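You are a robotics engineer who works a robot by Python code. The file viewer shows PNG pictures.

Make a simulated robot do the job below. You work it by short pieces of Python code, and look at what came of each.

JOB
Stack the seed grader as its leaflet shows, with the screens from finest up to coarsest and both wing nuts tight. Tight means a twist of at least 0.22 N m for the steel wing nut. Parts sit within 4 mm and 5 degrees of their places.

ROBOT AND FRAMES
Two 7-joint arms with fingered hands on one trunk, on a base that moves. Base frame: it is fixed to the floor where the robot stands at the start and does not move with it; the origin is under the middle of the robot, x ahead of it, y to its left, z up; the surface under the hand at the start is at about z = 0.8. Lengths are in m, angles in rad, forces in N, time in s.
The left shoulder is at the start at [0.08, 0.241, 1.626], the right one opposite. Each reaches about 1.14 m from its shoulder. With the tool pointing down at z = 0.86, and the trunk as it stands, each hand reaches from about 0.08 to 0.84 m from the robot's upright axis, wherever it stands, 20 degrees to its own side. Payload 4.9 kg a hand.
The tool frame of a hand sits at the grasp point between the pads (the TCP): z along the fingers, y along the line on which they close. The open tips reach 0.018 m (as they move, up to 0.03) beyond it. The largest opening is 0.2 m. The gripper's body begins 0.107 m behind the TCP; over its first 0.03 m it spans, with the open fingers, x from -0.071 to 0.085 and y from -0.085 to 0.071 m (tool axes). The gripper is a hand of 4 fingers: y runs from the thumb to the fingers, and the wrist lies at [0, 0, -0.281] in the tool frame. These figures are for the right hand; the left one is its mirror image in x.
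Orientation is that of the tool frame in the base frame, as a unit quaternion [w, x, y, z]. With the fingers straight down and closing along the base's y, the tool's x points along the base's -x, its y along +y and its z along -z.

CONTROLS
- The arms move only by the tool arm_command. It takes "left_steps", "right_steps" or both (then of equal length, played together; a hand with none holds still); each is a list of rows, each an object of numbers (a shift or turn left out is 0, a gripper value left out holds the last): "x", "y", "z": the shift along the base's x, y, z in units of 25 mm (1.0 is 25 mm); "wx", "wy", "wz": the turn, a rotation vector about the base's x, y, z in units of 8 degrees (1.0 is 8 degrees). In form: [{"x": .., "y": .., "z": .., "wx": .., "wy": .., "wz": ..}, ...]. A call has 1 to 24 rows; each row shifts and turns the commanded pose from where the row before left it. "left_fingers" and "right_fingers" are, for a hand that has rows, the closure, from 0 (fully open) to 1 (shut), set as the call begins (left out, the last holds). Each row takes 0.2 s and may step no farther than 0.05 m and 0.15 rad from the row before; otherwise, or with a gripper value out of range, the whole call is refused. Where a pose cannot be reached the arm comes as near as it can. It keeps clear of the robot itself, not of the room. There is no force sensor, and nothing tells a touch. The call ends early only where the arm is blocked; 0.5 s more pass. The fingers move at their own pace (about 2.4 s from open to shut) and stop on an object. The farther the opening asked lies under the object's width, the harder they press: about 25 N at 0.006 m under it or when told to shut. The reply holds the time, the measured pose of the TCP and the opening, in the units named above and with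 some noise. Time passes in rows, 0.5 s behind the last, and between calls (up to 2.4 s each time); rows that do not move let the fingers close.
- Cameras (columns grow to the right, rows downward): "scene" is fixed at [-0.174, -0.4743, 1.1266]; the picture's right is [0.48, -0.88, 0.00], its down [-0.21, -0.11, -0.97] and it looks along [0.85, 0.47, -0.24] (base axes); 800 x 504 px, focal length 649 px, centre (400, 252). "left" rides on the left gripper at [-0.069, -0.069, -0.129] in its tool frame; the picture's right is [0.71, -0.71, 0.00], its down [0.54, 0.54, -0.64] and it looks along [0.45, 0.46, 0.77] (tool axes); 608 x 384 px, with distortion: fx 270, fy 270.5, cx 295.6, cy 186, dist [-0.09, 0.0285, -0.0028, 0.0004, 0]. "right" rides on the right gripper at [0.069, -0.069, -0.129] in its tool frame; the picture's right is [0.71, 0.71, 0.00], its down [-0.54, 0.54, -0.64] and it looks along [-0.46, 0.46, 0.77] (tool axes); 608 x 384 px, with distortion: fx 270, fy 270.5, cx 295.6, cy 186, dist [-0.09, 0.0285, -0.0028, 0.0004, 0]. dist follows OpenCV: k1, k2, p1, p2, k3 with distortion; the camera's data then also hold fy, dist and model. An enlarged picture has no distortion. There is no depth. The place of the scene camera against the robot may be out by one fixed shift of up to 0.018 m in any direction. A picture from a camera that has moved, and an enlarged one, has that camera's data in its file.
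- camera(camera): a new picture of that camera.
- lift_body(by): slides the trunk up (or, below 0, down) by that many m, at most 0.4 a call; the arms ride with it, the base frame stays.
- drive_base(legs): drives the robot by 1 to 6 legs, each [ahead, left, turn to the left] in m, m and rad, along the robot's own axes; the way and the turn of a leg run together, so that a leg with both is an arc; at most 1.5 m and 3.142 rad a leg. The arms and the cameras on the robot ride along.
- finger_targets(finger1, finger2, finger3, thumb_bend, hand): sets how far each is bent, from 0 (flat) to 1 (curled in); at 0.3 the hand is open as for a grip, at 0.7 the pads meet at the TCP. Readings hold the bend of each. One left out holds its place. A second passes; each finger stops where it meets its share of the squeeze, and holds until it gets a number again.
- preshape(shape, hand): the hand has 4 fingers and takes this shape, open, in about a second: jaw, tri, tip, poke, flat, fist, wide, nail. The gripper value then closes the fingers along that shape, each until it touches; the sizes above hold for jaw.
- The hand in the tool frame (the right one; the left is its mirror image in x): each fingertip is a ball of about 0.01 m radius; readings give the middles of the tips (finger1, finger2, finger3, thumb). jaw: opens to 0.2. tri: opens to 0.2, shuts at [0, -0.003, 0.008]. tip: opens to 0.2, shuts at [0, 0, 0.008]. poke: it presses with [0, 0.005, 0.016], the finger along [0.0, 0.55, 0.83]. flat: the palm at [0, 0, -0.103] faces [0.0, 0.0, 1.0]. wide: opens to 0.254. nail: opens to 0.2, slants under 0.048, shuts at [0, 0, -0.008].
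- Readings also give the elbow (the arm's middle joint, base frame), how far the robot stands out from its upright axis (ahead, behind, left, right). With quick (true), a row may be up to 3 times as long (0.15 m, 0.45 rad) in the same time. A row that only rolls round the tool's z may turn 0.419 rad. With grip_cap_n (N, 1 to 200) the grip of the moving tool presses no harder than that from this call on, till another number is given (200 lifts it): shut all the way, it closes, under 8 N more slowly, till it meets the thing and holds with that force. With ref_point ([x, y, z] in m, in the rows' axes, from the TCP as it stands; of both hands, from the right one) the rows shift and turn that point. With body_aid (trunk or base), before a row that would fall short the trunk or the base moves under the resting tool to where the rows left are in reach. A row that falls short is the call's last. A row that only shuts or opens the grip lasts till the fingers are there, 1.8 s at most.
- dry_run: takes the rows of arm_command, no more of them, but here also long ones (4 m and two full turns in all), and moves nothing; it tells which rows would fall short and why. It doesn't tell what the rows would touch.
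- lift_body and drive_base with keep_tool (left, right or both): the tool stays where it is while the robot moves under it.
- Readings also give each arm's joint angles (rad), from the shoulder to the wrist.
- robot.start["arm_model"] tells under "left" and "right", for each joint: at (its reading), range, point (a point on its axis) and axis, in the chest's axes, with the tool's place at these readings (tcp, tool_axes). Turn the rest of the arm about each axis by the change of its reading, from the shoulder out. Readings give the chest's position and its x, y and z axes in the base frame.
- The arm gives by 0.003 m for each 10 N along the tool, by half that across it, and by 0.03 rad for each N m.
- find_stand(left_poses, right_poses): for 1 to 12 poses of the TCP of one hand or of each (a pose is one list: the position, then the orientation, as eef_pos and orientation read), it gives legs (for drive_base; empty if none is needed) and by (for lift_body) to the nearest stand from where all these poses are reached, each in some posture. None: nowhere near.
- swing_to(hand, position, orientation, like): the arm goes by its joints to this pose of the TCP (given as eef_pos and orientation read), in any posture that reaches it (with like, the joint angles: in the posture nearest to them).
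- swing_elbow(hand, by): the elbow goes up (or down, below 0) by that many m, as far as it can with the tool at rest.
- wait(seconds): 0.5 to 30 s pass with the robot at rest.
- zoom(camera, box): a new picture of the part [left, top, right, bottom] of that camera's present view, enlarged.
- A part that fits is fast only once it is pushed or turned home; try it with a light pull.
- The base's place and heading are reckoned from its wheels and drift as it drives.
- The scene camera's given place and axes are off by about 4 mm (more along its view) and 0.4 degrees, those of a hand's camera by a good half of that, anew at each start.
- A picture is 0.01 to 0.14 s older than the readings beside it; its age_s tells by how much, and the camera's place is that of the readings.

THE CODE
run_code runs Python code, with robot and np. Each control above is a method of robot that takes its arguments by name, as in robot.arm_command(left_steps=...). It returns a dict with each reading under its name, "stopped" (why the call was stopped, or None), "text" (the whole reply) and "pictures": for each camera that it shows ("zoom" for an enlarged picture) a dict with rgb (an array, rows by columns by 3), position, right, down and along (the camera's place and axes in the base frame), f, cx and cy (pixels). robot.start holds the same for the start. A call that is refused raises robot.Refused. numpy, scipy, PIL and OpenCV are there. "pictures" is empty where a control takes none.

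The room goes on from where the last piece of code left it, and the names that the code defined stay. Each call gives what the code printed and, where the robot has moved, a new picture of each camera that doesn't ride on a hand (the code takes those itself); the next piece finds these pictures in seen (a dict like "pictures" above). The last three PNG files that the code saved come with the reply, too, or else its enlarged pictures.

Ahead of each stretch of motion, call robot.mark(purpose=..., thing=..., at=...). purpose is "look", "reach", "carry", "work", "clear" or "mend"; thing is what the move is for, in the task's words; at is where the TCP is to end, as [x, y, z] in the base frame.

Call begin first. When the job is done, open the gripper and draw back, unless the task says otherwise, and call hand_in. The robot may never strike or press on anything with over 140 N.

Request:
begin()

```text
The code runs in /workdir/runs/start0.
t: 0.0
left_eef_pos: [0.6212, 0.2747, 1.053]
left_orientation: [-0.001, -0.001, 1.0, 0.0]
left_width: 0.1998
left_shape: jaw
left_bend: [0.3, 0.3, 0.3, 0.3]
left_fingertips: [[-0.1104, 0.0002, 0.0077], [0.0002, 0.11, 0.0086], [0.1102, -0.0008, 0.0074], [0.0006, -0.1105, 0.0075]]
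left_joint angles: [-0.037, 0.234, 0.117, 1.772, -0.03, -2.0, 1.48]
left_elbow: [0.2257, 0.239, 1.2013]
right_eef_pos: [0.6718, -0.2438, 1.1464]
right_orientation: [-0.001, 0.0, 1.0, 0.0]
right_width: 0.1996
right_shape: jaw
right_bend: [0.3, 0.3, 0.3, 0.3]
right_fingertips: [[0.1091, 0.0, 0.0085], [-0.0002, 0.1091, 0.0084], [-0.1091, -0.0002, 0.0081], [-0.0002, -0.1094, 0.0077]]
right_joint angles: [0.86, 0.852, -1.335, 1.742, 0.866, -1.857, -0.885]
right_elbow: [0.3361, -0.4732, 1.3372]
trunk travel left (down, up): [-0.644, 0.196]
robot x, y, heading: [-0.0004, -0.0002, -0.002]
stands out: [0.792, 0.3, 0.395, 0.568]
chest position: [0.0064, -0.0016, 1.6252]
chest axes: [[1.0, 0.0, -0.0042], [0.0, 1.0, 0.0006], [0.0042, -0.0006, 1.0]]
at 0 s; pictures: scene
```

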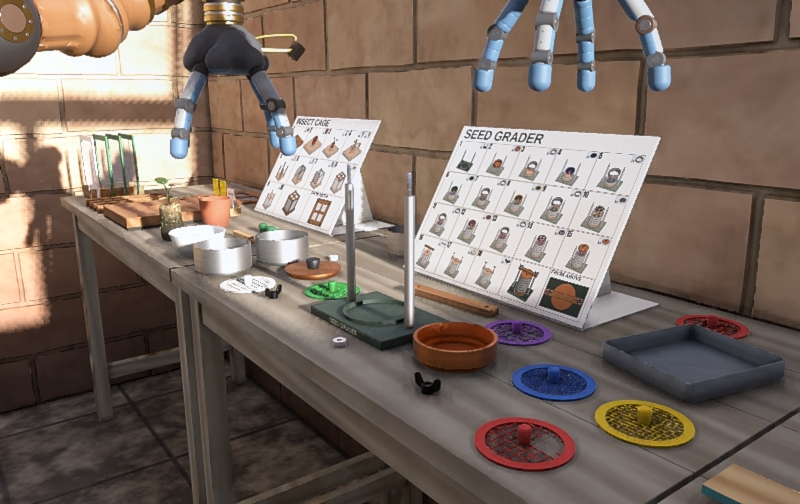

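```python
from PIL import Image
import os
print(robot.start.keys())
print(robot.start['arm_model'])
def save(p,name):
    Image.fromarray(np.asarray(p['rgb']).astype(np.uint8)).save(name)
r=robot.zoom(camera='scene',box=[400,115,670,335]); p=r['pictures']['zoom']; print(p['rgb'].shape); save(p,'z1.png')
r=robot.camera(camera='left'); pl=r['pictures']['left']; save(pl,'l.png')
r=robot.camera(camera='right'); pr=r['pictures']['right']; save(pr,'r.png')
print({k:v for k,v in pr.items() if k!='rgb'})
print(r['text'])
```

```text
dict_keys(['stopped', 'text', 't', 'left_eef_pos', 'left_orientation', 'left_width', 'left_shape', 'left_bend', 'left_fingertips', 'left_joint angles', 'left_elbow', 'right_eef_pos', 'right_orientation', 'right_width', 'right_shape', 'right_bend', 'right_fingertips', 'right_joint angles', 'right_elbow', 'trunk travel left (down, up)', 'robot x, y, heading', 'stands out', 'chest position', 'chest axes', 'pictures', 'arm_model'])
{'left': {'at': [-0.03613, 0.23387, 0.11764, 1.77186, -0.02967, -2.00085, 1.47986], 'range': [[-1.8675, 1.8675], [-1.15192, 2.16421], [-2.56563, 2.56563], [0.03491, 2.56563], [-2.86234, 2.86234], [-2.00713, 2.00713], [-3.00197, 3.00197]], 'point': [[0.0727, 0.242, 0.1106], [0.0732, 0.242, 0.0003], [0.1048, 0.2408, -0.1301], [0.2187, 0.2414, -0.4246], [0.3554, 0.2526, -0.4061], [0.6086, 0.2759, -0.2872], [0.6091, 0.2758, -0.3572]], 'axis': [[-0.0042, 0.0006, 1.0], [-0.036, -0.9994, 0.0005], [-0.2357, 0.009, 0.9718], [0.0782, -0.9965, 0.0282], [-0.9021, -0.0827, -0.4236], [0.0907, -0.9959, 0.0013], [-0.0073, 0.0006, 1.0]], 'slides': [False, False, False, False, False, False, False], 'tcp': [0.6107, 0.2757, -0.5679], 'tool_axes': [[-1.0, 0.0, -0.0073], [0.0, 1.0, -0.0006], [0.0073, -0.0006, -1.0]]}, 'right': {'at': [0.85992, 0.85137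, -1.33588, 1.74254, 0.86603, -1.85755, -0.88418], 'range': [[-1.8675, 1.8675], [-1.15192, 2.16421], [-2.56563, 2.56563], [0.03491, 2.56563], [-2.86234, 2.86234], [-2.00713, 2.00713], [-3.00197, 3.00197]], 'point': [[0.0727, -0.2398, 0.1109], [0.0732, -0.2399, 0.0006], [0.1394, -0.3164, -0.0875], [0.3285, -0.4735, -0.2856], [0.4523, -0.4128, -0.2731], [0.6599, -0.242, -0.1923], [0.6604, -0.2421, -0.2623]], 'axis': [[0.0042, -0.0006, -1.0], [-0.7578, -0.6525, -0.0028], [0.4935, -0.5704, -0.6565], [0.2386, -0.6371, 0.7329], [0.7397, 0.6083, 0.2879], [0.634, -0.7733, 0.0052], [0.0074, -0.0007, -1.0]], 'slides': [False, False, False, False, False, False, False], 'tcp': [0.662, -0.2422, -0.473], 'tool_axes': [[-1.0, 0.0, -0.0074], [0.0, 1.0, -0.0007], [0.0074, -0.0007, -1.0]]}}
(504, 800, 3)
{'position': array([ 0.6028, -0.3124,  1.2767]), 'right': array([-7.069e-01,  7.073e-01,  1.000e-04]), 'down': array([0.542 , 0.5417, 0.6425]), 'along': array([ 0.4543,  0.4542, -0.7663]), 'f': 270.0, 'cx': 295.6, 'cy': 186.0, 'fy': 270.5, 'dist': array([-0.09  ,  0.0285, -0.0028,  0.0004,  0.    ]), 'model': 'radial', 'age_s': 0.051}
taken
at 0 s; pictures: z1.png, l.png, r.png
```

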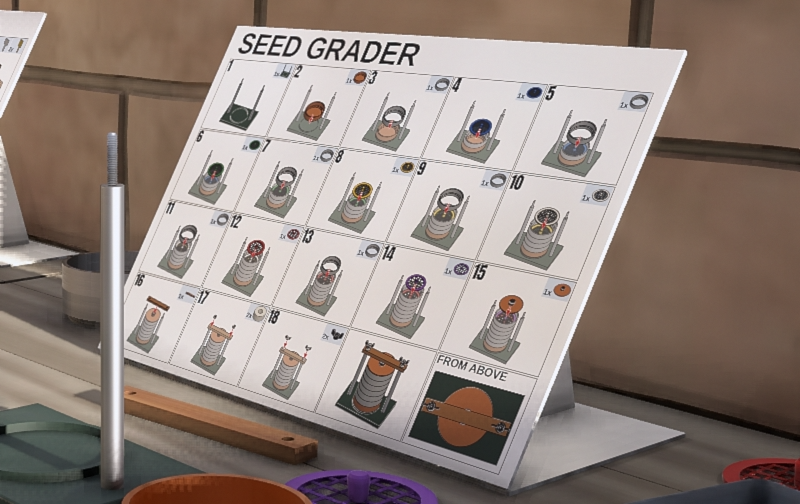

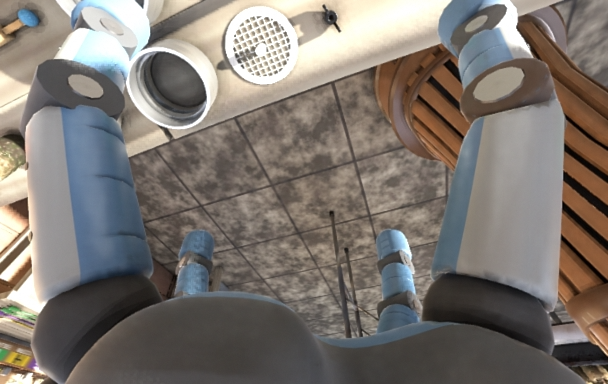

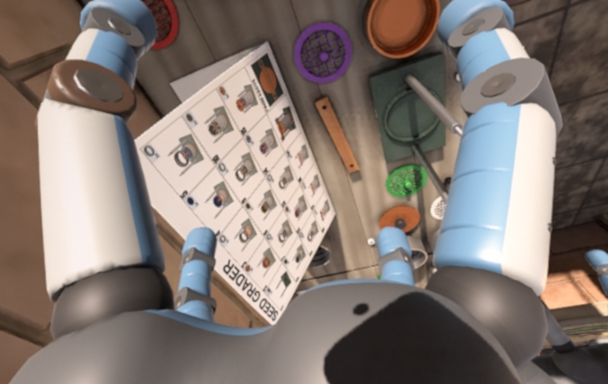

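```python
def Z(cam,box,name):
    r=robot.zoom(camera=cam,box=box); p=r['pictures']['zoom']; save(p,name); return p
Z('scene',[440,130,573,214],'a.png')
Z('scene',[530,135,663,219],'b.png')
Z('scene',[415,195,548,279],'c.png')
```

```text
at 0 s; pictures: a.png, b.png, c.png
```

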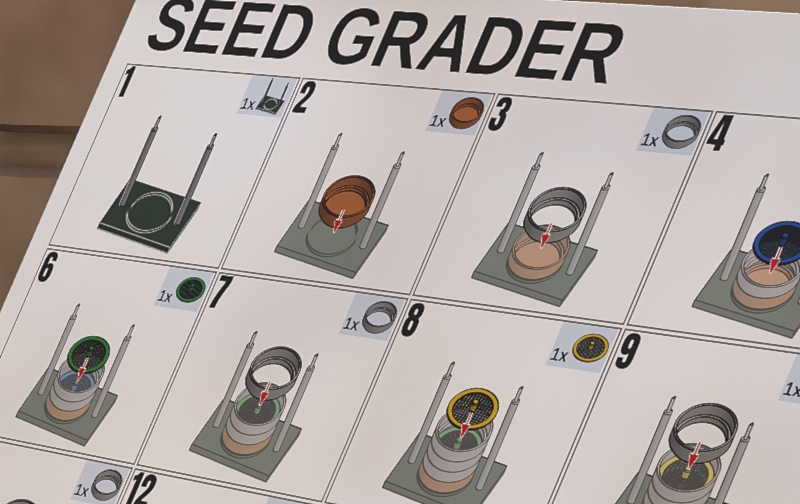

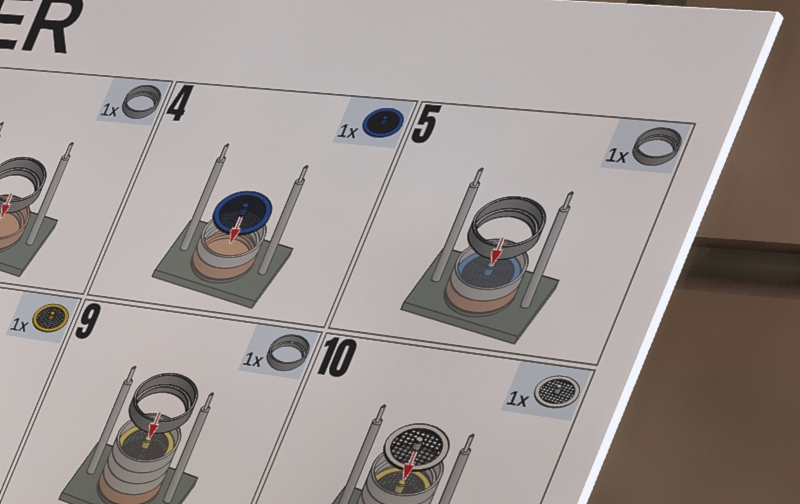

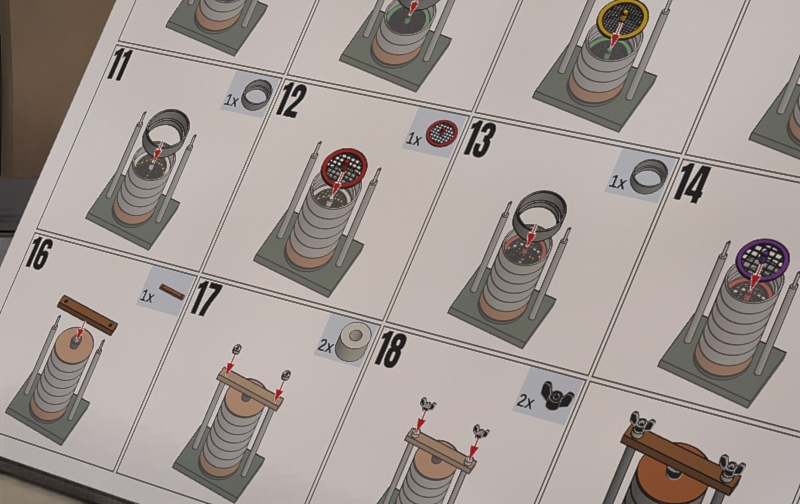

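```python
Z('scene',[505,190,638,274],'a.png')
Z('scene',[480,245,613,329],'b.png')
Z('scene',[405,230,538,314],'c.png')
```

```text
at 0 s; pictures: a.png, b.png, c.png
```

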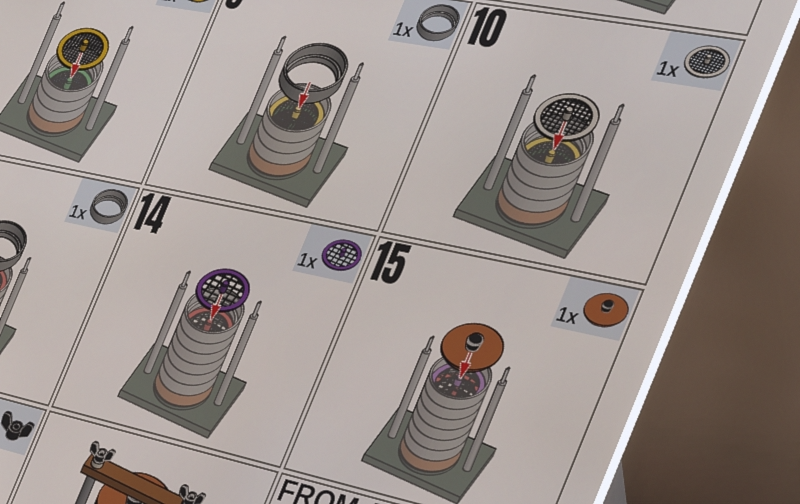

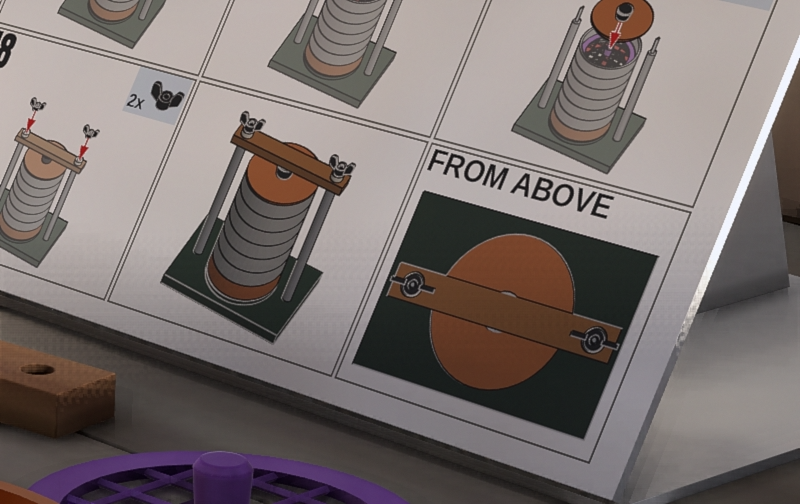

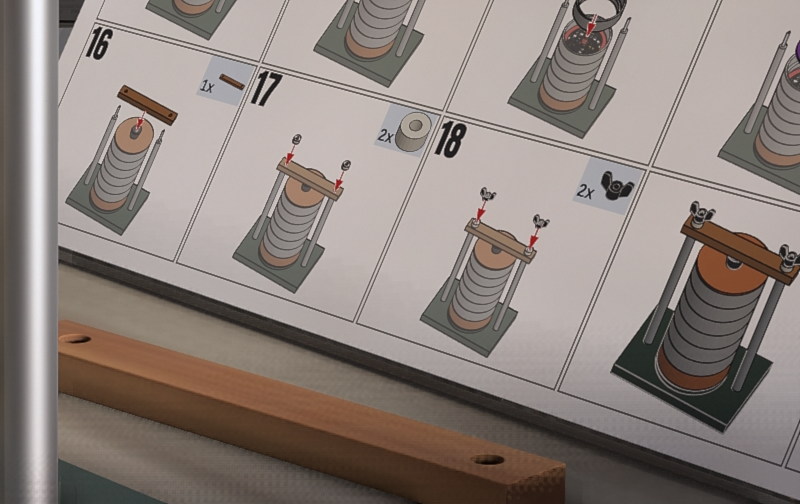

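```python
Z('scene',[150,180,370,320],'a.png')
Z('scene',[290,260,570,410],'b.png')
Z('scene',[460,300,800,500],'c.png')
```

```text
at 0 s; pictures: a.png, b.png, c.png
```

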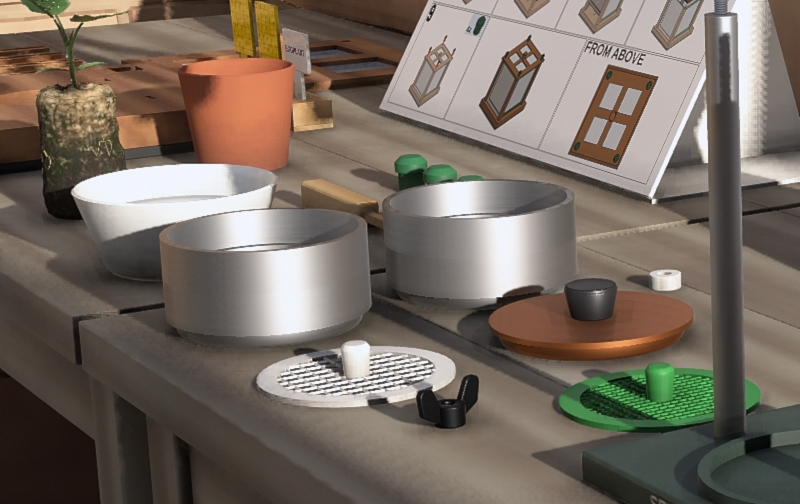

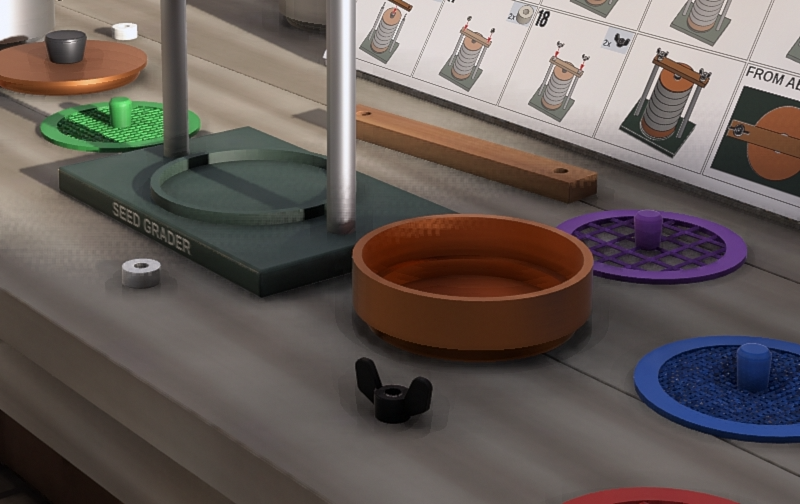

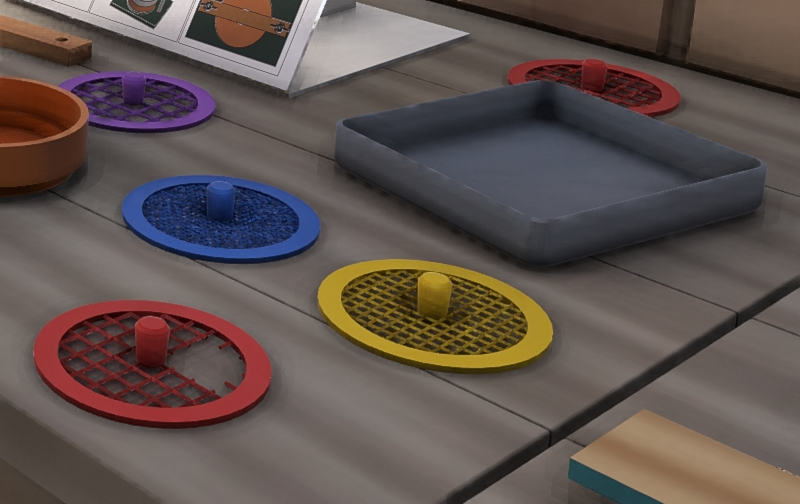

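```python
Z('scene',[185,215,318,299],'a.png')
Z('scene',[350,190,483,274],'b.png')
Z('scene',[660,295,793,379],'c.png')
print({k:v for k,v in robot.start['pictures']['scene'].items() if k!='rgb'})
```

```text
{'position': array([-0.174 , -0.4743,  1.1266]), 'right': array([ 0.4826, -0.8758,  0.    ]), 'down': array([-0.2063, -0.1137, -0.9719]), 'along': array([ 0.8512,  0.469 , -0.2355]), 'f': 648.7, 'cx': 400.0, 'cy': 252.0, 'age_s': 0.052}
at 0 s; pictures: a.png, b.png, c.png
```

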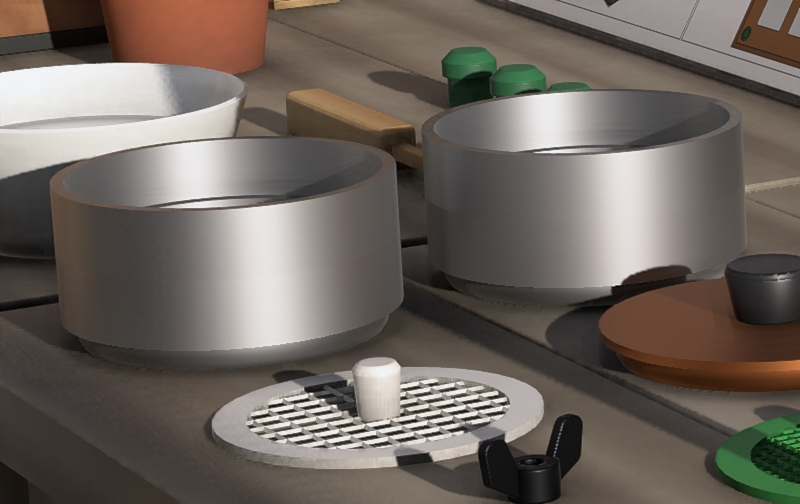

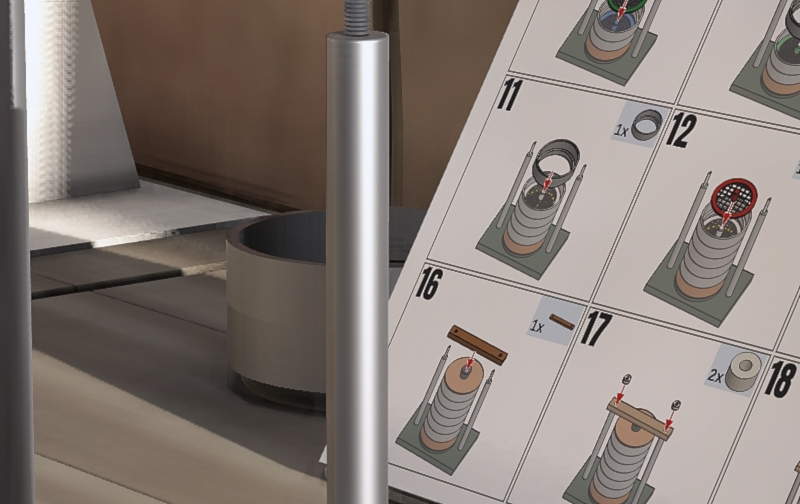

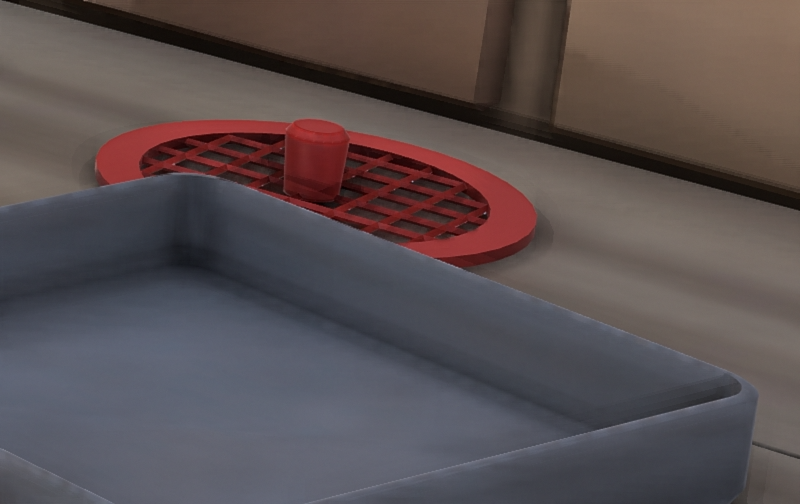

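```python
p=Z('left',[100,0,360,164],'a.png'); print({k:v for k,v in p.items() if k!='rgb'}, p['rgb'].shape)
Z('right',[270,0,500,145],'b.png')
Z('right',[270,140,500,285],'c.png')
```

```text
{'position': array([0.689 , 0.2045, 1.183 ]), 'right': array([-7.086e-01, -7.056e-01,  7.000e-04]), 'down': array([-0.5397,  0.5426,  0.6438]), 'along': array([-0.4546,  0.4559, -0.7652]), 'f': 592.7, 'cx': 459.4, 'cy': 432.3, 'age_s': 0.024} (384, 608, 3)
at 0 s; pictures: a.png, b.png, c.png
```

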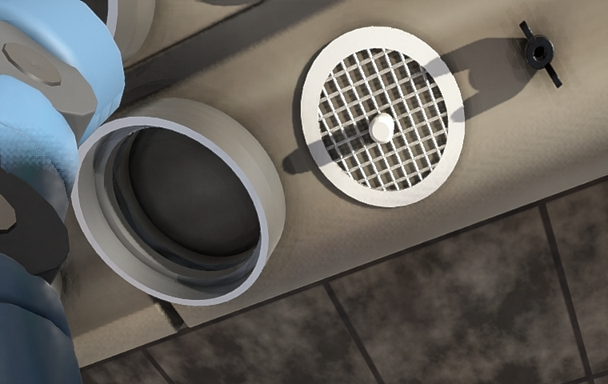

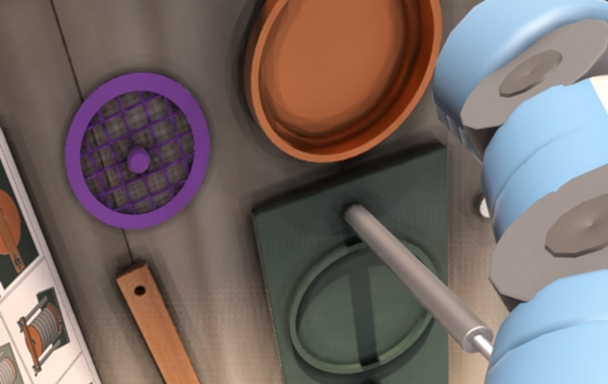

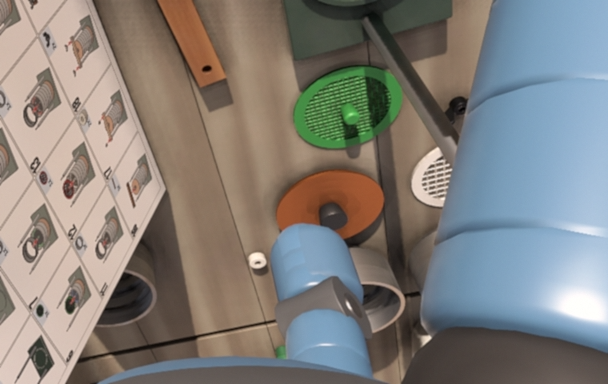

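```python
import cv2
from scipy.spatial.transform import Rotation as Rot
from scipy.optimize import least_squares
from scipy import ndimage as ndi
def camK(p):
    return p['f'],p.get('fy',p['f']),p['cx'],p['cy']
def ray(p,u,v):
    fx,fy,cx,cy=camK(p)
    x=(u-cx)/fx;y=(v-cy)/fy
    if 'dist' in p and p['dist'] is not None:
        K=np.array([[fx,0,cx],[0,fy,cy],[0,0,1.]])
        q=cv2.undistortPointsIter(np.array([[[u,v]]],float),K,np.array(p['dist'],float),None,None,(3,100,1e-9))[0,0]
        x,y=q
    d=np.array(p['right'])*x+np.array(p['down'])*y+np.array(p['along'])
    return np.array(p['position'],float),d/np.linalg.norm(d)
def proj(p,X):
    X=np.atleast_2d(X)-np.array(p['position'])
    x=X@np.array(p['right']);y=X@np.array(p['down']);z=X@np.array(p['along'])
    x=x/z;y=y/z
    fx,fy,cx,cy=camK(p)
    if 'dist' in p and p['dist'] is not None:
        k1,k2,p1,p2,k3=p['dist'];r2=x*x+y*y
        k=1+k1*r2+k2*r2*r2+k3*r2**3
        x,y=x*k+2*p1*x*y+p2*(r2+2*x*x),y*k+p1*(r2+2*y*y)+2*p2*x*y
    return np.stack([fx*x+cx,fy*y+cy],-1)
def onz(p,u,v,z):
    o,d=ray(p,u,v);return o+d*(z-o[2])/d[2]
def tri(obs):
    A=np.zeros((3,3));b=np.zeros(3)
    rs=[ray(*o) for o in obs]
    for o,d in rs:
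        M=np.eye(3)-np.outer(d,d);A+=M;b+=M@o
    X=np.linalg.solve(A,b)
    return X,[round(float(np.linalg.norm(np.cross(X-o,d))),4) for o,d in rs]
np.set_printoptions(precision=4,suppress=True,linewidth=160)
S0=robot.start['pictures']['scene']
def qR(q): return Rot.from_quat([q[1],q[2],q[3],q[0]]).as_matrix()
def Rq(R):
    q=Rot.from_matrix(R).as_quat();return [float(q[3]),float(q[0]),float(q[1]),float(q[2])]
st=robot.start
for h in ['left','right']:
    R=qR(st[h+'_orientation']);T=np.array(st[h+'_eef_pos'])
    tips=T+np.array(st[h+'_fingertips'])@R.T
    print(h,tips,proj(S0,tips))
print('purple knob',tri([(S0,516.5,322),(pr,322,60.5)]))
print('green knob',tri([(S0,331.5,281),(pr,402.5,183)]))
print('lid knob',tri([(S0,312.5,259),(pr,396,221)]))
print('white knob',tri([(S0,248,275),(pl,263,54.5)]))
print('nut L',tri([(S0,274,291),(pl,331,22)]))
print('washer far',tri([(S0,333,255),(pr,371.5,241.5)]))
pz=Z('scene',[460,10,700,100],'a.png')
pz2=Z('scene',[150,90,310,170],'b.png')
```

```text
left [[0.7316 0.2751 1.0451]
 [0.6208 0.3847 1.0444]
 [0.511  0.2737 1.0458]
 [0.6208 0.1642 1.0455]] [[275.3711 142.4345]
 [182.2815 144.7002]
 [179.0852 151.3487]
 [285.511  149.1658]]
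right [[ 0.5627 -0.2438  1.1381]
 [ 0.672  -0.1347  1.138 ]
 [ 0.7809 -0.244   1.1381]
 [ 0.672  -0.3532  1.1387]] [[536.0813  84.2755]
 [482.0226  86.0913]
 [583.0923  86.4258]
 [653.2728  84.3414]]
purple knob (array([ 0.6586, -0.1993,  0.8174]), [0.0026, 0.0026])
green knob (array([0.7002, 0.1342, 0.8147]), [0.0069, 0.0069])
lid knob (array([0.7746, 0.2269, 0.8238]), [0.0088, 0.0088])
white knob (array([0.6577, 0.2934, 0.8195]), [0.0038, 0.0038])
nut L (array([0.6236, 0.2083, 0.8114]), [0.0044, 0.0044])
washer far (array([0.8718, 0.2544, 0.812 ]), [0.0018, 0.0018])
at 0 s; pictures: a.png, b.png
```

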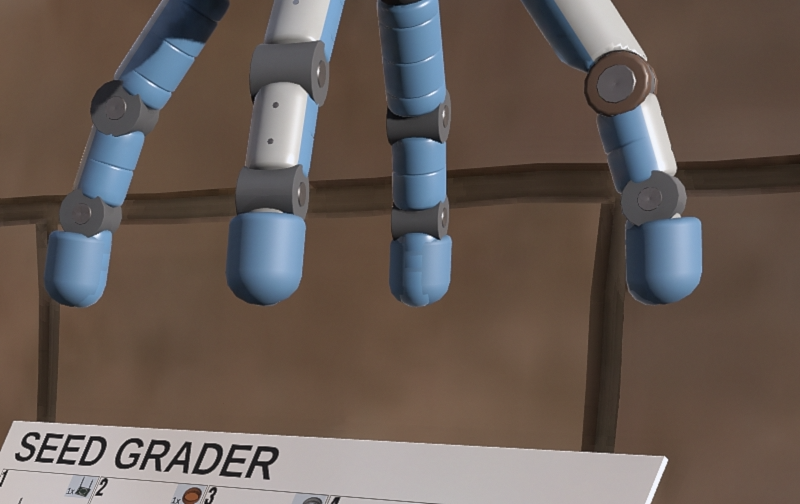

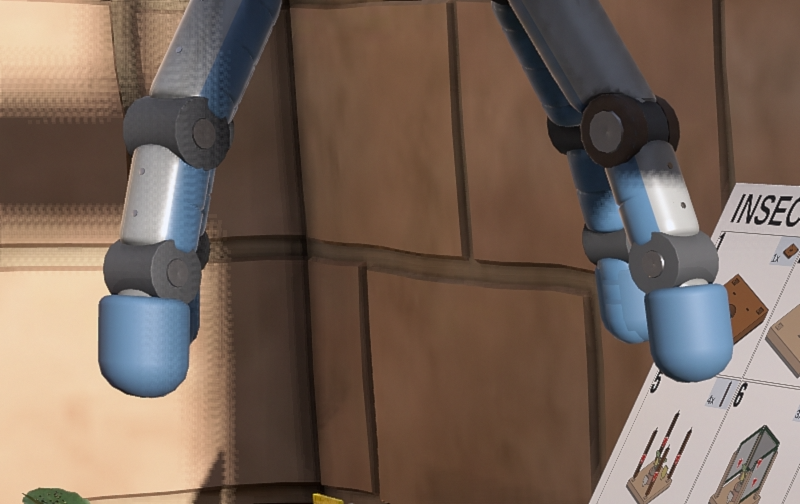

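```python
ph=Z('scene',[110,0,370,164],'a.png')
prod=Z('scene',[310,150,443,234],'b.png')
pbase=Z('scene',[300,275,433,359],'c.png')
for q in (pz,pz2,ph,prod,pbase): print(q['f'],q['cx'],q['cy'])
```

```text
2162.4 -200.0 840.0
3243.7 1250.0 862.0
1993.7 891.7 774.4
3892.4 541.0 612.0
3892.4 601.0 -138.0
at 0 s; pictures: a.png, b.png, c.png
```

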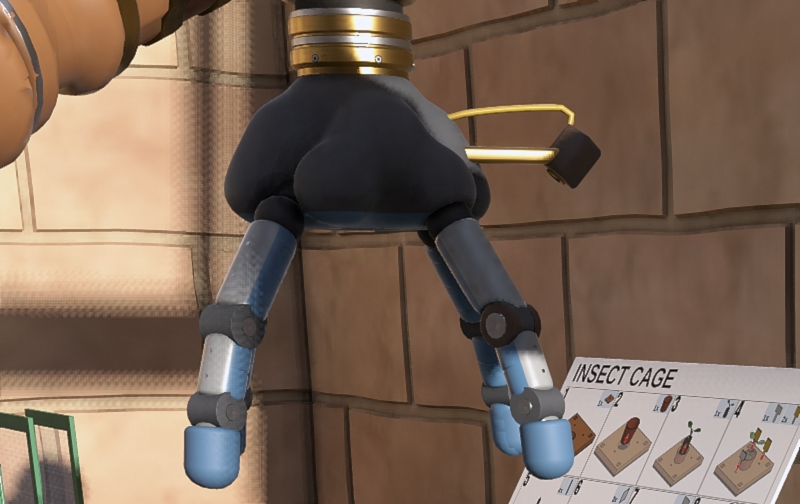

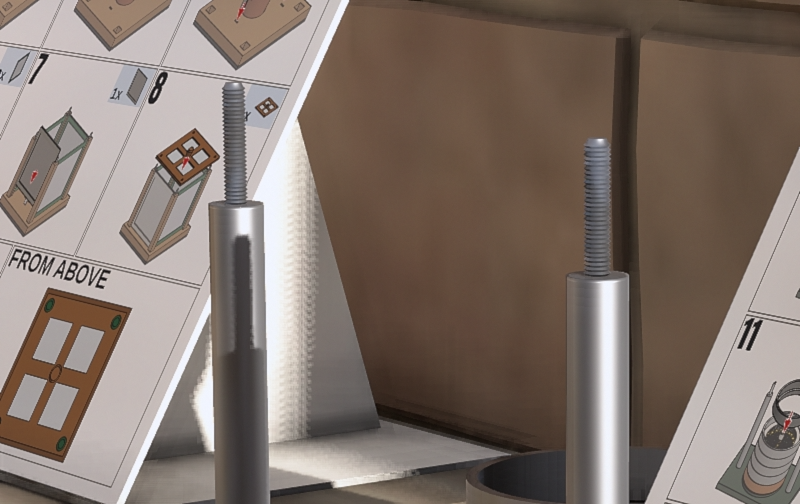

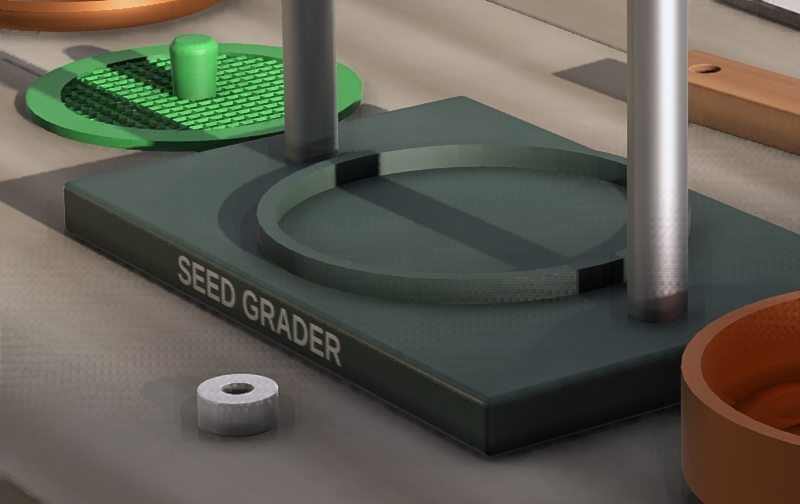

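```python
def tipsW(st,h):
    R=qR(st[h+'_orientation']);T=np.array(st[h+'_eef_pos'])
    return T+np.array(st[h+'_fingertips'])@R.T
tr=tipsW(st,'right');tl=tipsW(st,'left')
tipobs=[(pz,tr[0],266,275.5),(pz,tr[1],76,282.3),(pz,tr[2],419,282.4),(pz,tr[3],664,276),
        (pz2,tl[2],143.5,397-33),(pz2,tl[3],690,382-32.5),(pz2,tl[0],None,344-28.5)]
def corr(p,x):
    q=dict(p);R=Rot.from_rotvec(x[3:6]).as_matrix()
    q['position']=np.array(p['position'])+x[:3]
    for k in('right','down','along'):q[k]=R@np.array(p[k])
    return q
def res(x):
    r=[]
    for p,X,u,v in tipobs:
        uv=proj(corr(p,x),X)[0];s=p['f']*0.001/0.9
        if u is not None:r.append((uv[0]-u)/s)
        r.append((uv[1]-v)/s)
    return np.r_[r,x[:3]/0.011,x[3:]/0.005]
sol=least_squares(res,np.zeros(6));xs=sol.x;print(xs,sol.fun)
C=lambda p:corr(p,xs)
print('purple knob',tri([(C(S0),516.5,322),(pr,322,60.5)]))
print('green knob',tri([(C(S0),331.5,281),(pr,402.5,183)]))
print('lid knob',tri([(C(S0),312.5,259),(pr,396,221)]))
print('white knob',tri([(C(S0),248,275),(pl,263,54.5)]))
print('nut L',tri([(C(S0),274,291),(pl,331,22)]))
print('washer far',tri([(C(S0),333,255),(pr,371.5,241.5)]))
for zt in (0.81,0.815):
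    a=onz(C(pbase),311,157,zt);b=onz(C(pbase),658,314,zt);print(a,b,np.linalg.norm(a-b))
    for X,uv in ((a,(233,82)),(a,(236,204)),(b,(597,139)),(b,(598,275))):
        o,d=ray(C(prod),*uv);t=((X-o)[:2]@d[:2])/(d[:2]@d[:2]);print(o+t*d)
    print([onz(C(pbase),u,v,zt) for u,v in[(65,184),(461,96),(489,398)]])
```

```text
[ 0.0061  0.0058 -0.0004  0.0036  0.0026  0.0003] [-0.17    0.2374  2.4037  0.4005  1.0468  0.2104 -1.6396 -0.5877  0.6463 -0.3025 -2.2168  0.0014  0.0589  0.5535  0.5252 -0.0329  0.7155  0.5156  0.0551]
purple knob (array([ 0.6581, -0.1968,  0.8177]), [0.0, 0.0])
green knob (array([0.6998, 0.1358, 0.8154]), [0.0086, 0.0086])
lid knob (array([0.7744, 0.2285, 0.8243]), [0.0104, 0.0104])
white knob (array([0.6572, 0.2938, 0.8217]), [0.0026, 0.0026])
nut L (array([0.6233, 0.2092, 0.8137]), [0.0032, 0.0032])
washer far (array([0.872 , 0.2567, 0.8121]), [0.0034, 0.0034])
[0.6486 0.0702 0.81  ] [ 0.5873 -0.0657  0.81  ] 0.14906754255524376
[0.6487 0.07   1.0258]
[0.6487 0.0699 0.9953]
[ 0.5873 -0.0657  1.0253]
[ 0.5874 -0.0659  0.9952]
[array([0.5999, 0.1138, 0.81  ]), array([0.7139, 0.0634, 0.81  ]), array([ 0.5231, -0.0579,  0.81  ])]
[0.6357 0.0617 0.815 ] [ 0.5754 -0.0721  0.815 ] 0.14671065170833864
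[0.6358 0.0615 1.0274]
[0.6358 0.0614 0.9974]
[ 0.5754 -0.0721  1.0269]
[ 0.5755 -0.0722  0.9972]
[array([0.5877, 0.1046, 0.815 ]), array([0.6999, 0.0549, 0.815 ]), array([ 0.5122, -0.0644,  0.815 ])]
at 0 s; pictures: none, as the robot has not moved
```

```python
S=C(S0)
def rough(name,uL,uR,v,z):
    a=onz(S,uL,v,z);b=onz(S,uR,v,z);c=(a+b)/2
    o=np.array(S['position']);d=(c-o)[:2];d/=np.linalg.norm(d);n=np.array([-d[1],d[0]])
    print(name,c,'dia',abs((a-b)[:2]@n));return c
P={}
P['pan']=rough('pan',413,497.5,336,0.83)
P['purple']=rough('purple',484,551.5,332,0.803)
P['blue']=rough('blue',512,596,382,0.803)
P['yellow']=rough('yellow',595,695,423,0.803)
P['torn']=rough('torn',474.5,575,443,0.803)
P['red']=rough('red',676,749,326.5,0.803)
P['green']=rough('green',304,359.5,291,0.803)
P['white']=rough('white',220.5,275.5,284,0.803)
P['lid']=rough('lid',284.5,341,269,0.81)
P['A']=rough('A',195,252.5,268.5,0.806)
P['B']=rough('B',256.3,309.5,258,0.806)
P['C']=rough('C',388,430,251,0.806)
P['nutR']=rough('nutR',421,433,391,0.80)
P['nutL']=rough('nutL',269,278,296,0.80)
P['wN']=rough('wN',333,346.3,345.5,0.80)
P['wF']=rough('wF',328.5,337.5,259.5,0.80)
print('bar holes',onz(S,417.5,286.5,0.812),onz(S,486.3,306.5,0.812))
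print('leaflet',onz(S,584,330,0.8),onz(S,403,270,0.8),onz(S,659,304,0.8))
print('tray',[onz(S,u,v,0.8) for u,v in[(603,357),(690,403),(784,378)]])
print('edge',[onz(S,u,v,0.8) for u,v in[(172,268),(460,445),(62,199),(540,500)]])
print('bowl',onz(S,199,253,0.8),'pot',onz(S,216,224,0.8),'plant',onz(S,172,238,.8),'wall',onz(S,760,325,0.8),onz(S,400,224,0.8))
r=robot.camera(camera='scene');print(r.keys())
```

```text
pan [ 0.5391 -0.1567  0.83  ] dia 0.10610973277625178
purple [ 0.659  -0.1988  0.803 ] dia 0.09262884444203515
blue [ 0.5232 -0.2888  0.803 ] dia 0.0939301521872651
yellow [ 0.4721 -0.3963  0.803 ] dia 0.09326205724615298
torn [ 0.3771 -0.3021  0.803 ] dia 0.09369536041958912
red [ 0.8109 -0.4356  0.803 ] dia 0.09271350501821443
green [0.6975 0.1424 0.803 ] dia 0.09349119398204207
white [0.6627 0.2968 0.803 ] dia 0.09407176461731204
lid [0.7776 0.2406 0.81  ] dia 0.10454320516822585
A [0.713  0.4016 0.806 ] dia 0.1052437348033429
B [0.8305 0.3539 0.806 ] dia 0.1056985244530646
C [1.0027 0.1569 0.806 ] dia 0.0883762754563462
nutR [ 0.4383 -0.1676  0.8   ] dia 0.013566073345542273
nutL [0.6363 0.2178 0.8   ] dia 0.014725506608355646
wN [ 0.5055 -0.0034  0.8   ] dia 0.017713876100671582
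wF [0.8872 0.2707 0.8   ] dia 0.018233546272292005
bar holes [0.7627 0.0125 0.812 ] [ 0.718  -0.1285  0.812 ]
leaflet [ 0.7187 -0.2765  0.8   ] [0.8826 0.1058 0.8   ] [ 0.893  -0.3532  0.8   ]
tray [array([ 0.632 , -0.3212,  0.8   ]), array([ 0.5474, -0.4313,  0.8   ]), array([ 0.6686, -0.5217,  0.8   ])]
edge [array([0.6849, 0.5099, 0.8   ]), array([ 0.3492, -0.2474,  0.8   ]), array([1.1341, 1.5086, 0.8   ]), array([ 0.3012, -0.3404,  0.8   ])]
bowl [0.7998 0.5555 0.8   ] pot [1.0545 0.7551 0.8   ] plant [0.8792 0.7237 0.8   ] wall [ 0.8591 -0.4951  0.8   ] [1.2769 0.3297 0.8   ]
dict_keys(['stopped', 'text', 'taken', 'pictures'])
at 0 s; pictures: none, as the robot has not moved
```

```python
def Rd(yawdeg): return Rot.from_euler('z',yawdeg,degrees=True).as_matrix()@np.diag([-1.,1,-1])
def pose(xy,z,yaw): return [float(xy[0]),float(xy[1]),float(z)]+Rq(Rd(yaw))
G=np.array([0.618,0.002])
P['C']=np.array([1.0,0.148,0.806])
L=[pose(G,0.85,-159.3),pose(G,1.09,-159.3),pose(P['A'],0.83,-159.3),pose(P['C'],0.83,-159.3),pose(P['C'],0.95,-159.3),pose(P['wF'],0.81,-159.3),pose(P['white'],0.82,-159.3)]
Rr=[pose(G,0.84,-69.3),pose(G,1.09,-69.3),pose(P['red'],0.82,-69.3),pose(P['red'],0.92,-69.3),pose(P['yellow'],0.82,-69.3),pose(P['nutR'],0.82,-69.3)]
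r=robot.find_stand(left_poses=L,right_poses=Rr);print(r['text'])
Z('left',[330,0,608,176],'a.png');Z('left',[300,150,608,345],'b.png');Z('right',[400,0,608,131],'c.png')
print(onz(pl,380,75,0.0),onz(pl,380,75,0.25),onz(pl,400,135,0.25),onz(pl,440,162,0.25))
```

```text
legs: [[0.375, 0.0, 0.0]]
by: -0.1
[0.1685 0.2092 0.    ] [0.2785 0.2082 0.25  ] [0.0273 0.2839 0.25  ] [-0.2116  0.2277  0.25  ]
at 0 s; pictures: scene, a.png, b.png, c.png
```

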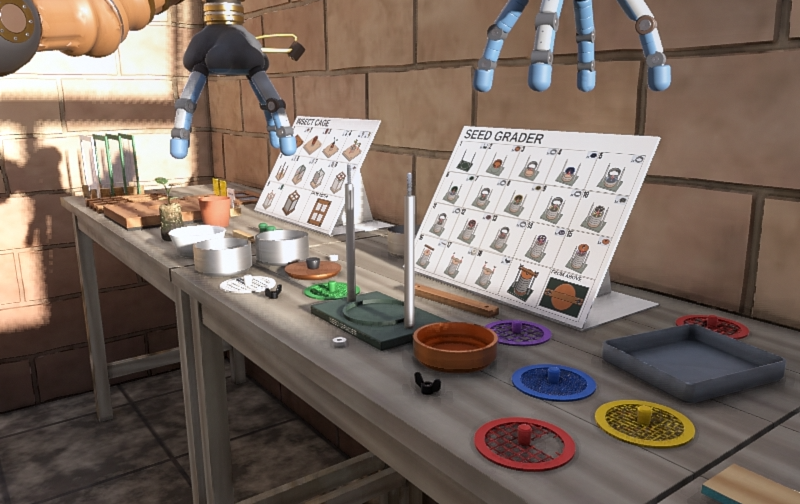

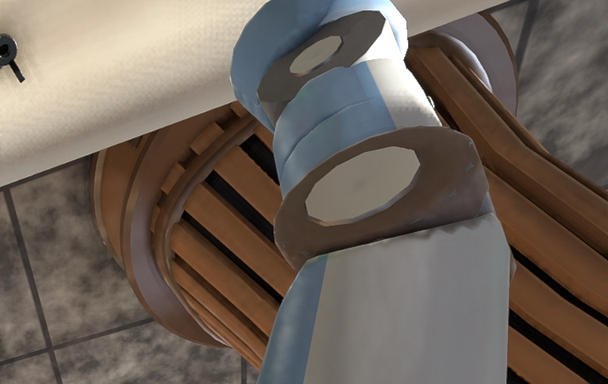

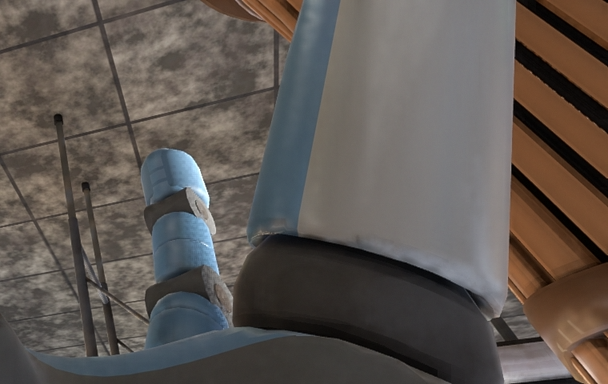

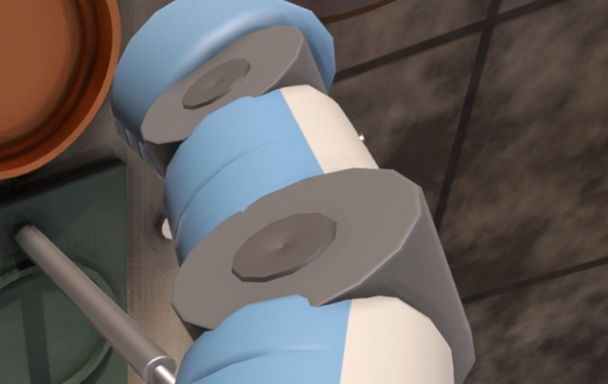

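```python
AM=st['arm_model']
def fk(h,q):
    m=AM[h];R=np.eye(3);t=np.zeros(3);el=None
    for i in range(7):
        a=np.array(m['axis'][i]);a=a/np.linalg.norm(a);p=np.array(m['point'][i])
        Ri=Rot.from_rotvec(a*(q[i]-m['at'][i])).as_matrix()
        if i==3: el=R@p+t
        t=R@(p-Ri@p)+t;R=R@Ri
    return R@np.array(m['tcp'])+t,R@np.array(m['tool_axes']).T,el
def ik(h,X,Rt,stand,zc,q0=None):
    Rb=Rot.from_euler('z',stand[2]).as_matrix();c=np.array([stand[0],stand[1],zc])+Rb@np.array([0.006,0,0])
    Xc=Rb.T@(np.array(X)-c);Rc=Rb.T@Rt
    rg=np.array(AM[h]['range']);mid=rg.mean(1);hw=(rg[:,1]-rg[:,0])/2
    def f(q):
        p,R,_=fk(h,q)
        return np.r_[(p-Xc)*100,Rot.from_matrix(R@Rc.T).as_rotvec()*30,0.1*((q-mid)/hw)**3]
    best=None
    for s in ([q0] if q0 is not None else [[0.3,0.8,-0.9,1.5,0.5,-1.6,0] if h=='right' else [-0.3,0.8,0.9,1.5,-0.5,-1.6,0]]):
        so=least_squares(f,np.clip(s,rg[:,0]+1e-3,rg[:,1]-1e-3),bounds=(rg[:,0],rg[:,1]))
        if best is None or so.cost<best.cost:best=so
    q=best.x;return q,np.linalg.norm(best.fun[:3])/100,np.min(np.minimum(q-rg[:,0],rg[:,1]-q))
th=np.radians(-24.3);nn=np.array([np.cos(th),np.sin(th)]);tt=np.array([-np.sin(th),np.cos(th)])
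tests=[('left',G,0.85),('left',G,1.09),('left',P['A'],0.83),('left',P['C'],0.825),('left',P['C'],0.93),('left',P['wF'],0.81),('right',G,0.84),('right',G,1.09),('right',P['red'],0.82),('right',P['red'],0.9),('right',P['nutR'],0.82)]
for d,s,zc in[(0.08,0.22,1.625),(0.08,0.22,1.5),(0.09,0.2,1.45),(0.09,0.2,1.40)]:
    xy=d*nn+s*tt;print(d,s,zc,xy)
    for h,X,z in tests:
        q,e,m=ik(h,[X[0],X[1],z],Rd(-159.3 if h=='left' else -69.3),[xy[0],xy[1],th],zc)
        print('  ',h,np.round(X[:2],2),z,np.round(q,2),round(e,4),round(m,2))
```

```text
0.08 0.22 1.625 [0.1634 0.1676]
   left [0.62 0.  ] 0.85 [-0.19 -0.01 -0.28  1.56 -0.   -1.56 -0.31] 0.0 0.45
   left [0.62 0.  ] 1.09 [-1.44  1.4   2.08  2.05 -1.17 -1.22 -1.51] 0.0 0.42
   left [0.71 0.4 ] 0.83 [-0.78 -0.36  0.94  1.67  0.29 -1.45 -0.95] 0.0 0.55
   left [1.   0.15] 0.825 [ 0.03  0.86  0.9   0.19 -0.8  -0.99 -1.  ] 0.0032 0.16
   left [1.   0.15] 0.93 [-0.38  0.88  1.38  0.9  -0.91 -1.29 -1.34] 0.0 0.72
   left [0.89 0.27] 0.81 [-0.44  0.44  1.18  1.12 -0.43 -1.32 -1.38] 0.0 0.69
   right [0.62 0.  ] 0.84 [ 0.2   0.12 -0.9   1.44  0.1  -1.51 -0.09] 0.0 0.49
   right [0.62 0.  ] 1.09 [ 0.4   1.24 -1.94  1.95  1.13 -1.37  0.87] 0.0 0.61
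   right [ 0.81 -0.44] 0.82 [ 0.15  0.89 -0.97  0.19  0.85 -0.92 -0.74] 0.0394 0.16
   right [ 0.81 -0.44] 0.9 [ 0.14  0.97 -0.9   0.19  0.81 -1.08 -0.76] 0.0104 0.16
   right [ 0.44 -0.17] 0.82 [ 0.61 -0.37 -0.49  1.76 -0.17 -1.44 -0.91] 0.0 0.57
0.08 0.22 1.5 [0.1634 0.1676]
   left [0.62 0.  ] 0.85 [-0.13  0.   -0.34  1.85  0.   -1.86 -0.31] 0.0 0.15
   left [0.62 0.  ] 1.09 [ 1.57 -1.   -1.57  2.18 -1.09 -1.89 -1.32] 0.0 0.11
   left [0.71 0.4 ] 0.83 [-0.85  0.77  2.12  1.97 -0.64 -1.52 -2.17] 0.0 0.45
   left [1.   0.15] 0.825 [-0.41  0.92  1.43  0.96 -0.95 -1.31 -1.37] 0.0 0.69
   left [1.   0.15] 0.93 [-0.51  1.12  1.63  1.21 -1.17 -1.37 -1.54] 0.0 0.63
   left [0.89 0.27] 0.81 [-0.65  0.79  1.69  1.47 -0.79 -1.42 -1.72] 0.0 0.59
   right [0.62 0.  ] 0.84 [ 0.46  0.93 -1.94  1.74  0.87 -1.38  0.69] 0.0 0.62
   right [0.62 0.  ] 1.09 [ 0.39  1.47 -1.82  2.09  1.36 -1.41  0.94] 0.0 0.48
   right [ 0.81 -0.44] 0.82 [ 0.25  0.98 -1.08  0.4   0.9  -1.21 -0.66] 0.0 0.37
   right [ 0.81 -0.44] 0.9 [ 0.47  1.08 -1.42  0.8   1.11 -1.33 -0.44] 0.0 0.67
   right [ 0.44 -0.17] 0.82 [ 1.11  1.05 -2.36  2.08  0.69 -1.27  0.55] 0.0 0.2
0.09 0.2 1.45 [0.1643 0.1452]
   left [0.62 0.  ] 0.85 [-0.1  -0.01 -0.34  1.99 -0.   -1.98 -0.35] 0.0 0.02
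   left [0.62 0.  ] 1.09 [-1.87 -0.47  1.4   2.49  0.63 -2.01  0.16] 0.0816 0.0
   left [0.71 0.4 ] 0.83 [-0.74  0.86  2.07  2.07 -0.73 -1.56 -2.3 ] 0.0 0.44
   left [1.   0.15] 0.825 [-0.46  1.01  1.56  1.13 -1.05 -1.35 -1.51] 0.0 0.65
   left [1.   0.15] 0.93 [-0.52  1.22  1.67  1.32 -1.26 -1.39 -1.63] 0.0 0.61
   left [0.89 0.27] 0.81 [-0.62  0.92  1.77  1.59 -0.91 -1.43 -1.87] 0.0 0.58
   right [0.62 0.  ] 0.84 [ 0.38  1.07 -1.95  1.82  0.98 -1.38  0.82] 0.0 0.62
   right [0.62 0.  ] 1.09 [ 0.34  1.54 -1.75  2.11  1.46 -1.43  0.99] 0.0 0.46
   right [ 0.81 -0.44] 0.82 [ 0.44  1.02 -1.39  0.78  1.06 -1.31 -0.43] 0.0 0.7
   right [ 0.81 -0.44] 0.9 [ 0.54  1.16 -1.55  0.99  1.22 -1.37 -0.3 ] 0.0 0.63
   right [ 0.44 -0.17] 0.82 [ 1.03  1.12 -2.33  2.2   0.74 -1.32  0.67] 0.0 0.24
0.09 0.2 1.4 [0.1643 0.1452]
   left [0.62 0.  ] 0.85 [-1.87 -0.14  1.34  2.1   0.16 -2.01 -0.18] 0.0135 0.0
   left [0.62 0.  ] 1.09 [-1.87 -0.54  1.48  2.57  0.77 -2.01  0.22] 0.1042 0.0
   left [0.71 0.4 ] 0.83 [-0.67  0.98  2.03  2.16 -0.84 -1.57 -2.41] 0.0 0.41
   left [1.   0.15] 0.825 [-0.5   1.11  1.63  1.23 -1.16 -1.37 -1.58] 0.0 0.63
   left [1.   0.15] 0.93 [-0.53  1.32  1.69  1.39 -1.34 -1.41 -1.67] 0.0 0.59
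   left [0.89 0.27] 0.81 [-0.62  1.05  1.81  1.68 -1.03 -1.42 -1.96] 0.0 0.58
   right [0.62 0.  ] 0.84 [ 0.36  1.19 -1.94  1.91  1.08 -1.37  0.89] 0.0 0.62
   right [0.62 0.  ] 1.09 [ 0.35  1.6  -1.67  2.12  1.55 -1.47  0.99] 0.0 0.44
   right [ 0.81 -0.44] 0.82 [ 0.51  1.11 -1.5   0.92  1.16 -1.35 -0.34] 0.0 0.65
   right [ 0.81 -0.44] 0.9 [ 0.57  1.25 -1.6   1.08  1.3  -1.4  -0.25] 0.0 0.6
   right [ 0.44 -0.17] 0.82 [ 1.    1.21 -2.28  2.3   0.82 -1.35  0.73] 0.0 0.27
at 0 s; pictures: none, as the robot has not moved
```

```python
def zoom_at(cam,X,half=None,pic=None,name=None,cam0=None):
    # enlarged picture centred on the world point X
    W,H=(800,504) if cam=='scene' else (608,384)
    if cam=='scene': uv=proj(C(S0),X)[0]
    else: uv=proj(cam0 or robot.camera(camera=cam)['pictures'][cam],X)[0]
    k=half or 6
    w=W/k;h=H/k
    l=float(np.clip(uv[0]-w/2,0,W-w));t=float(np.clip(uv[1]-h/2,0,H-h))
    p=robot.zoom(camera=cam,box=[l,t,l+w,t+h])['pictures']['zoom']
    p['cam']=cam
    if name: save(p,name)
    return p
Z0={}
for k,v in P.items():
    Z0[k]=zoom_at('scene',np.r_[v[:2],0.815])
Z0['bar']=zoom_at('scene',[0.74,-0.058,0.81]);Z0['base']=pbase;Z0['rods']=prod
Z0['base2']=zoom_at('scene',[0.618,0.0,0.81],half=4.5)
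ZR0={k:zoom_at('right',X,half=3,cam0=pr) for k,X in dict(pan=P['pan'],purple=P['purple'],base=[0.618,0,0.82],bar=[0.74,-0.058,0.81],green=P['green'],lid=P['lid'],red=P['red']).items()}
ZL0={k:zoom_at('left',X,half=3,cam0=pl) for k,X in dict(A=P['A'],white=P['white'],nutL=P['nutL']).items()}
def sheet(ps,name,cols=2,scale=1.0):
    ims=[np.asarray(p['rgb'] if isinstance(p,dict) else p).astype(np.uint8) for p in ps]
    h=max(i.shape[0] for i in ims);w=max(i.shape[1] for i in ims)
    rows=(len(ims)+cols-1)//cols;out=np.zeros((rows*h,cols*w,3),np.uint8)
    for n,i in enumerate(ims): out[n//cols*h:n//cols*h+i.shape[0],n%cols*w:n%cols*w+i.shape[1]]=i
    if scale!=1: out=cv2.resize(out,None,fx=scale,fy=scale,interpolation=cv2.INTER_AREA)
    Image.fromarray(out).save(name)
save(Z0['pan'],'a.png');save(Z0['nutR'],'b.png');save(Z0['blue'],'c.png')
```

```text
at 0 s; pictures: a.png, b.png, c.png
```

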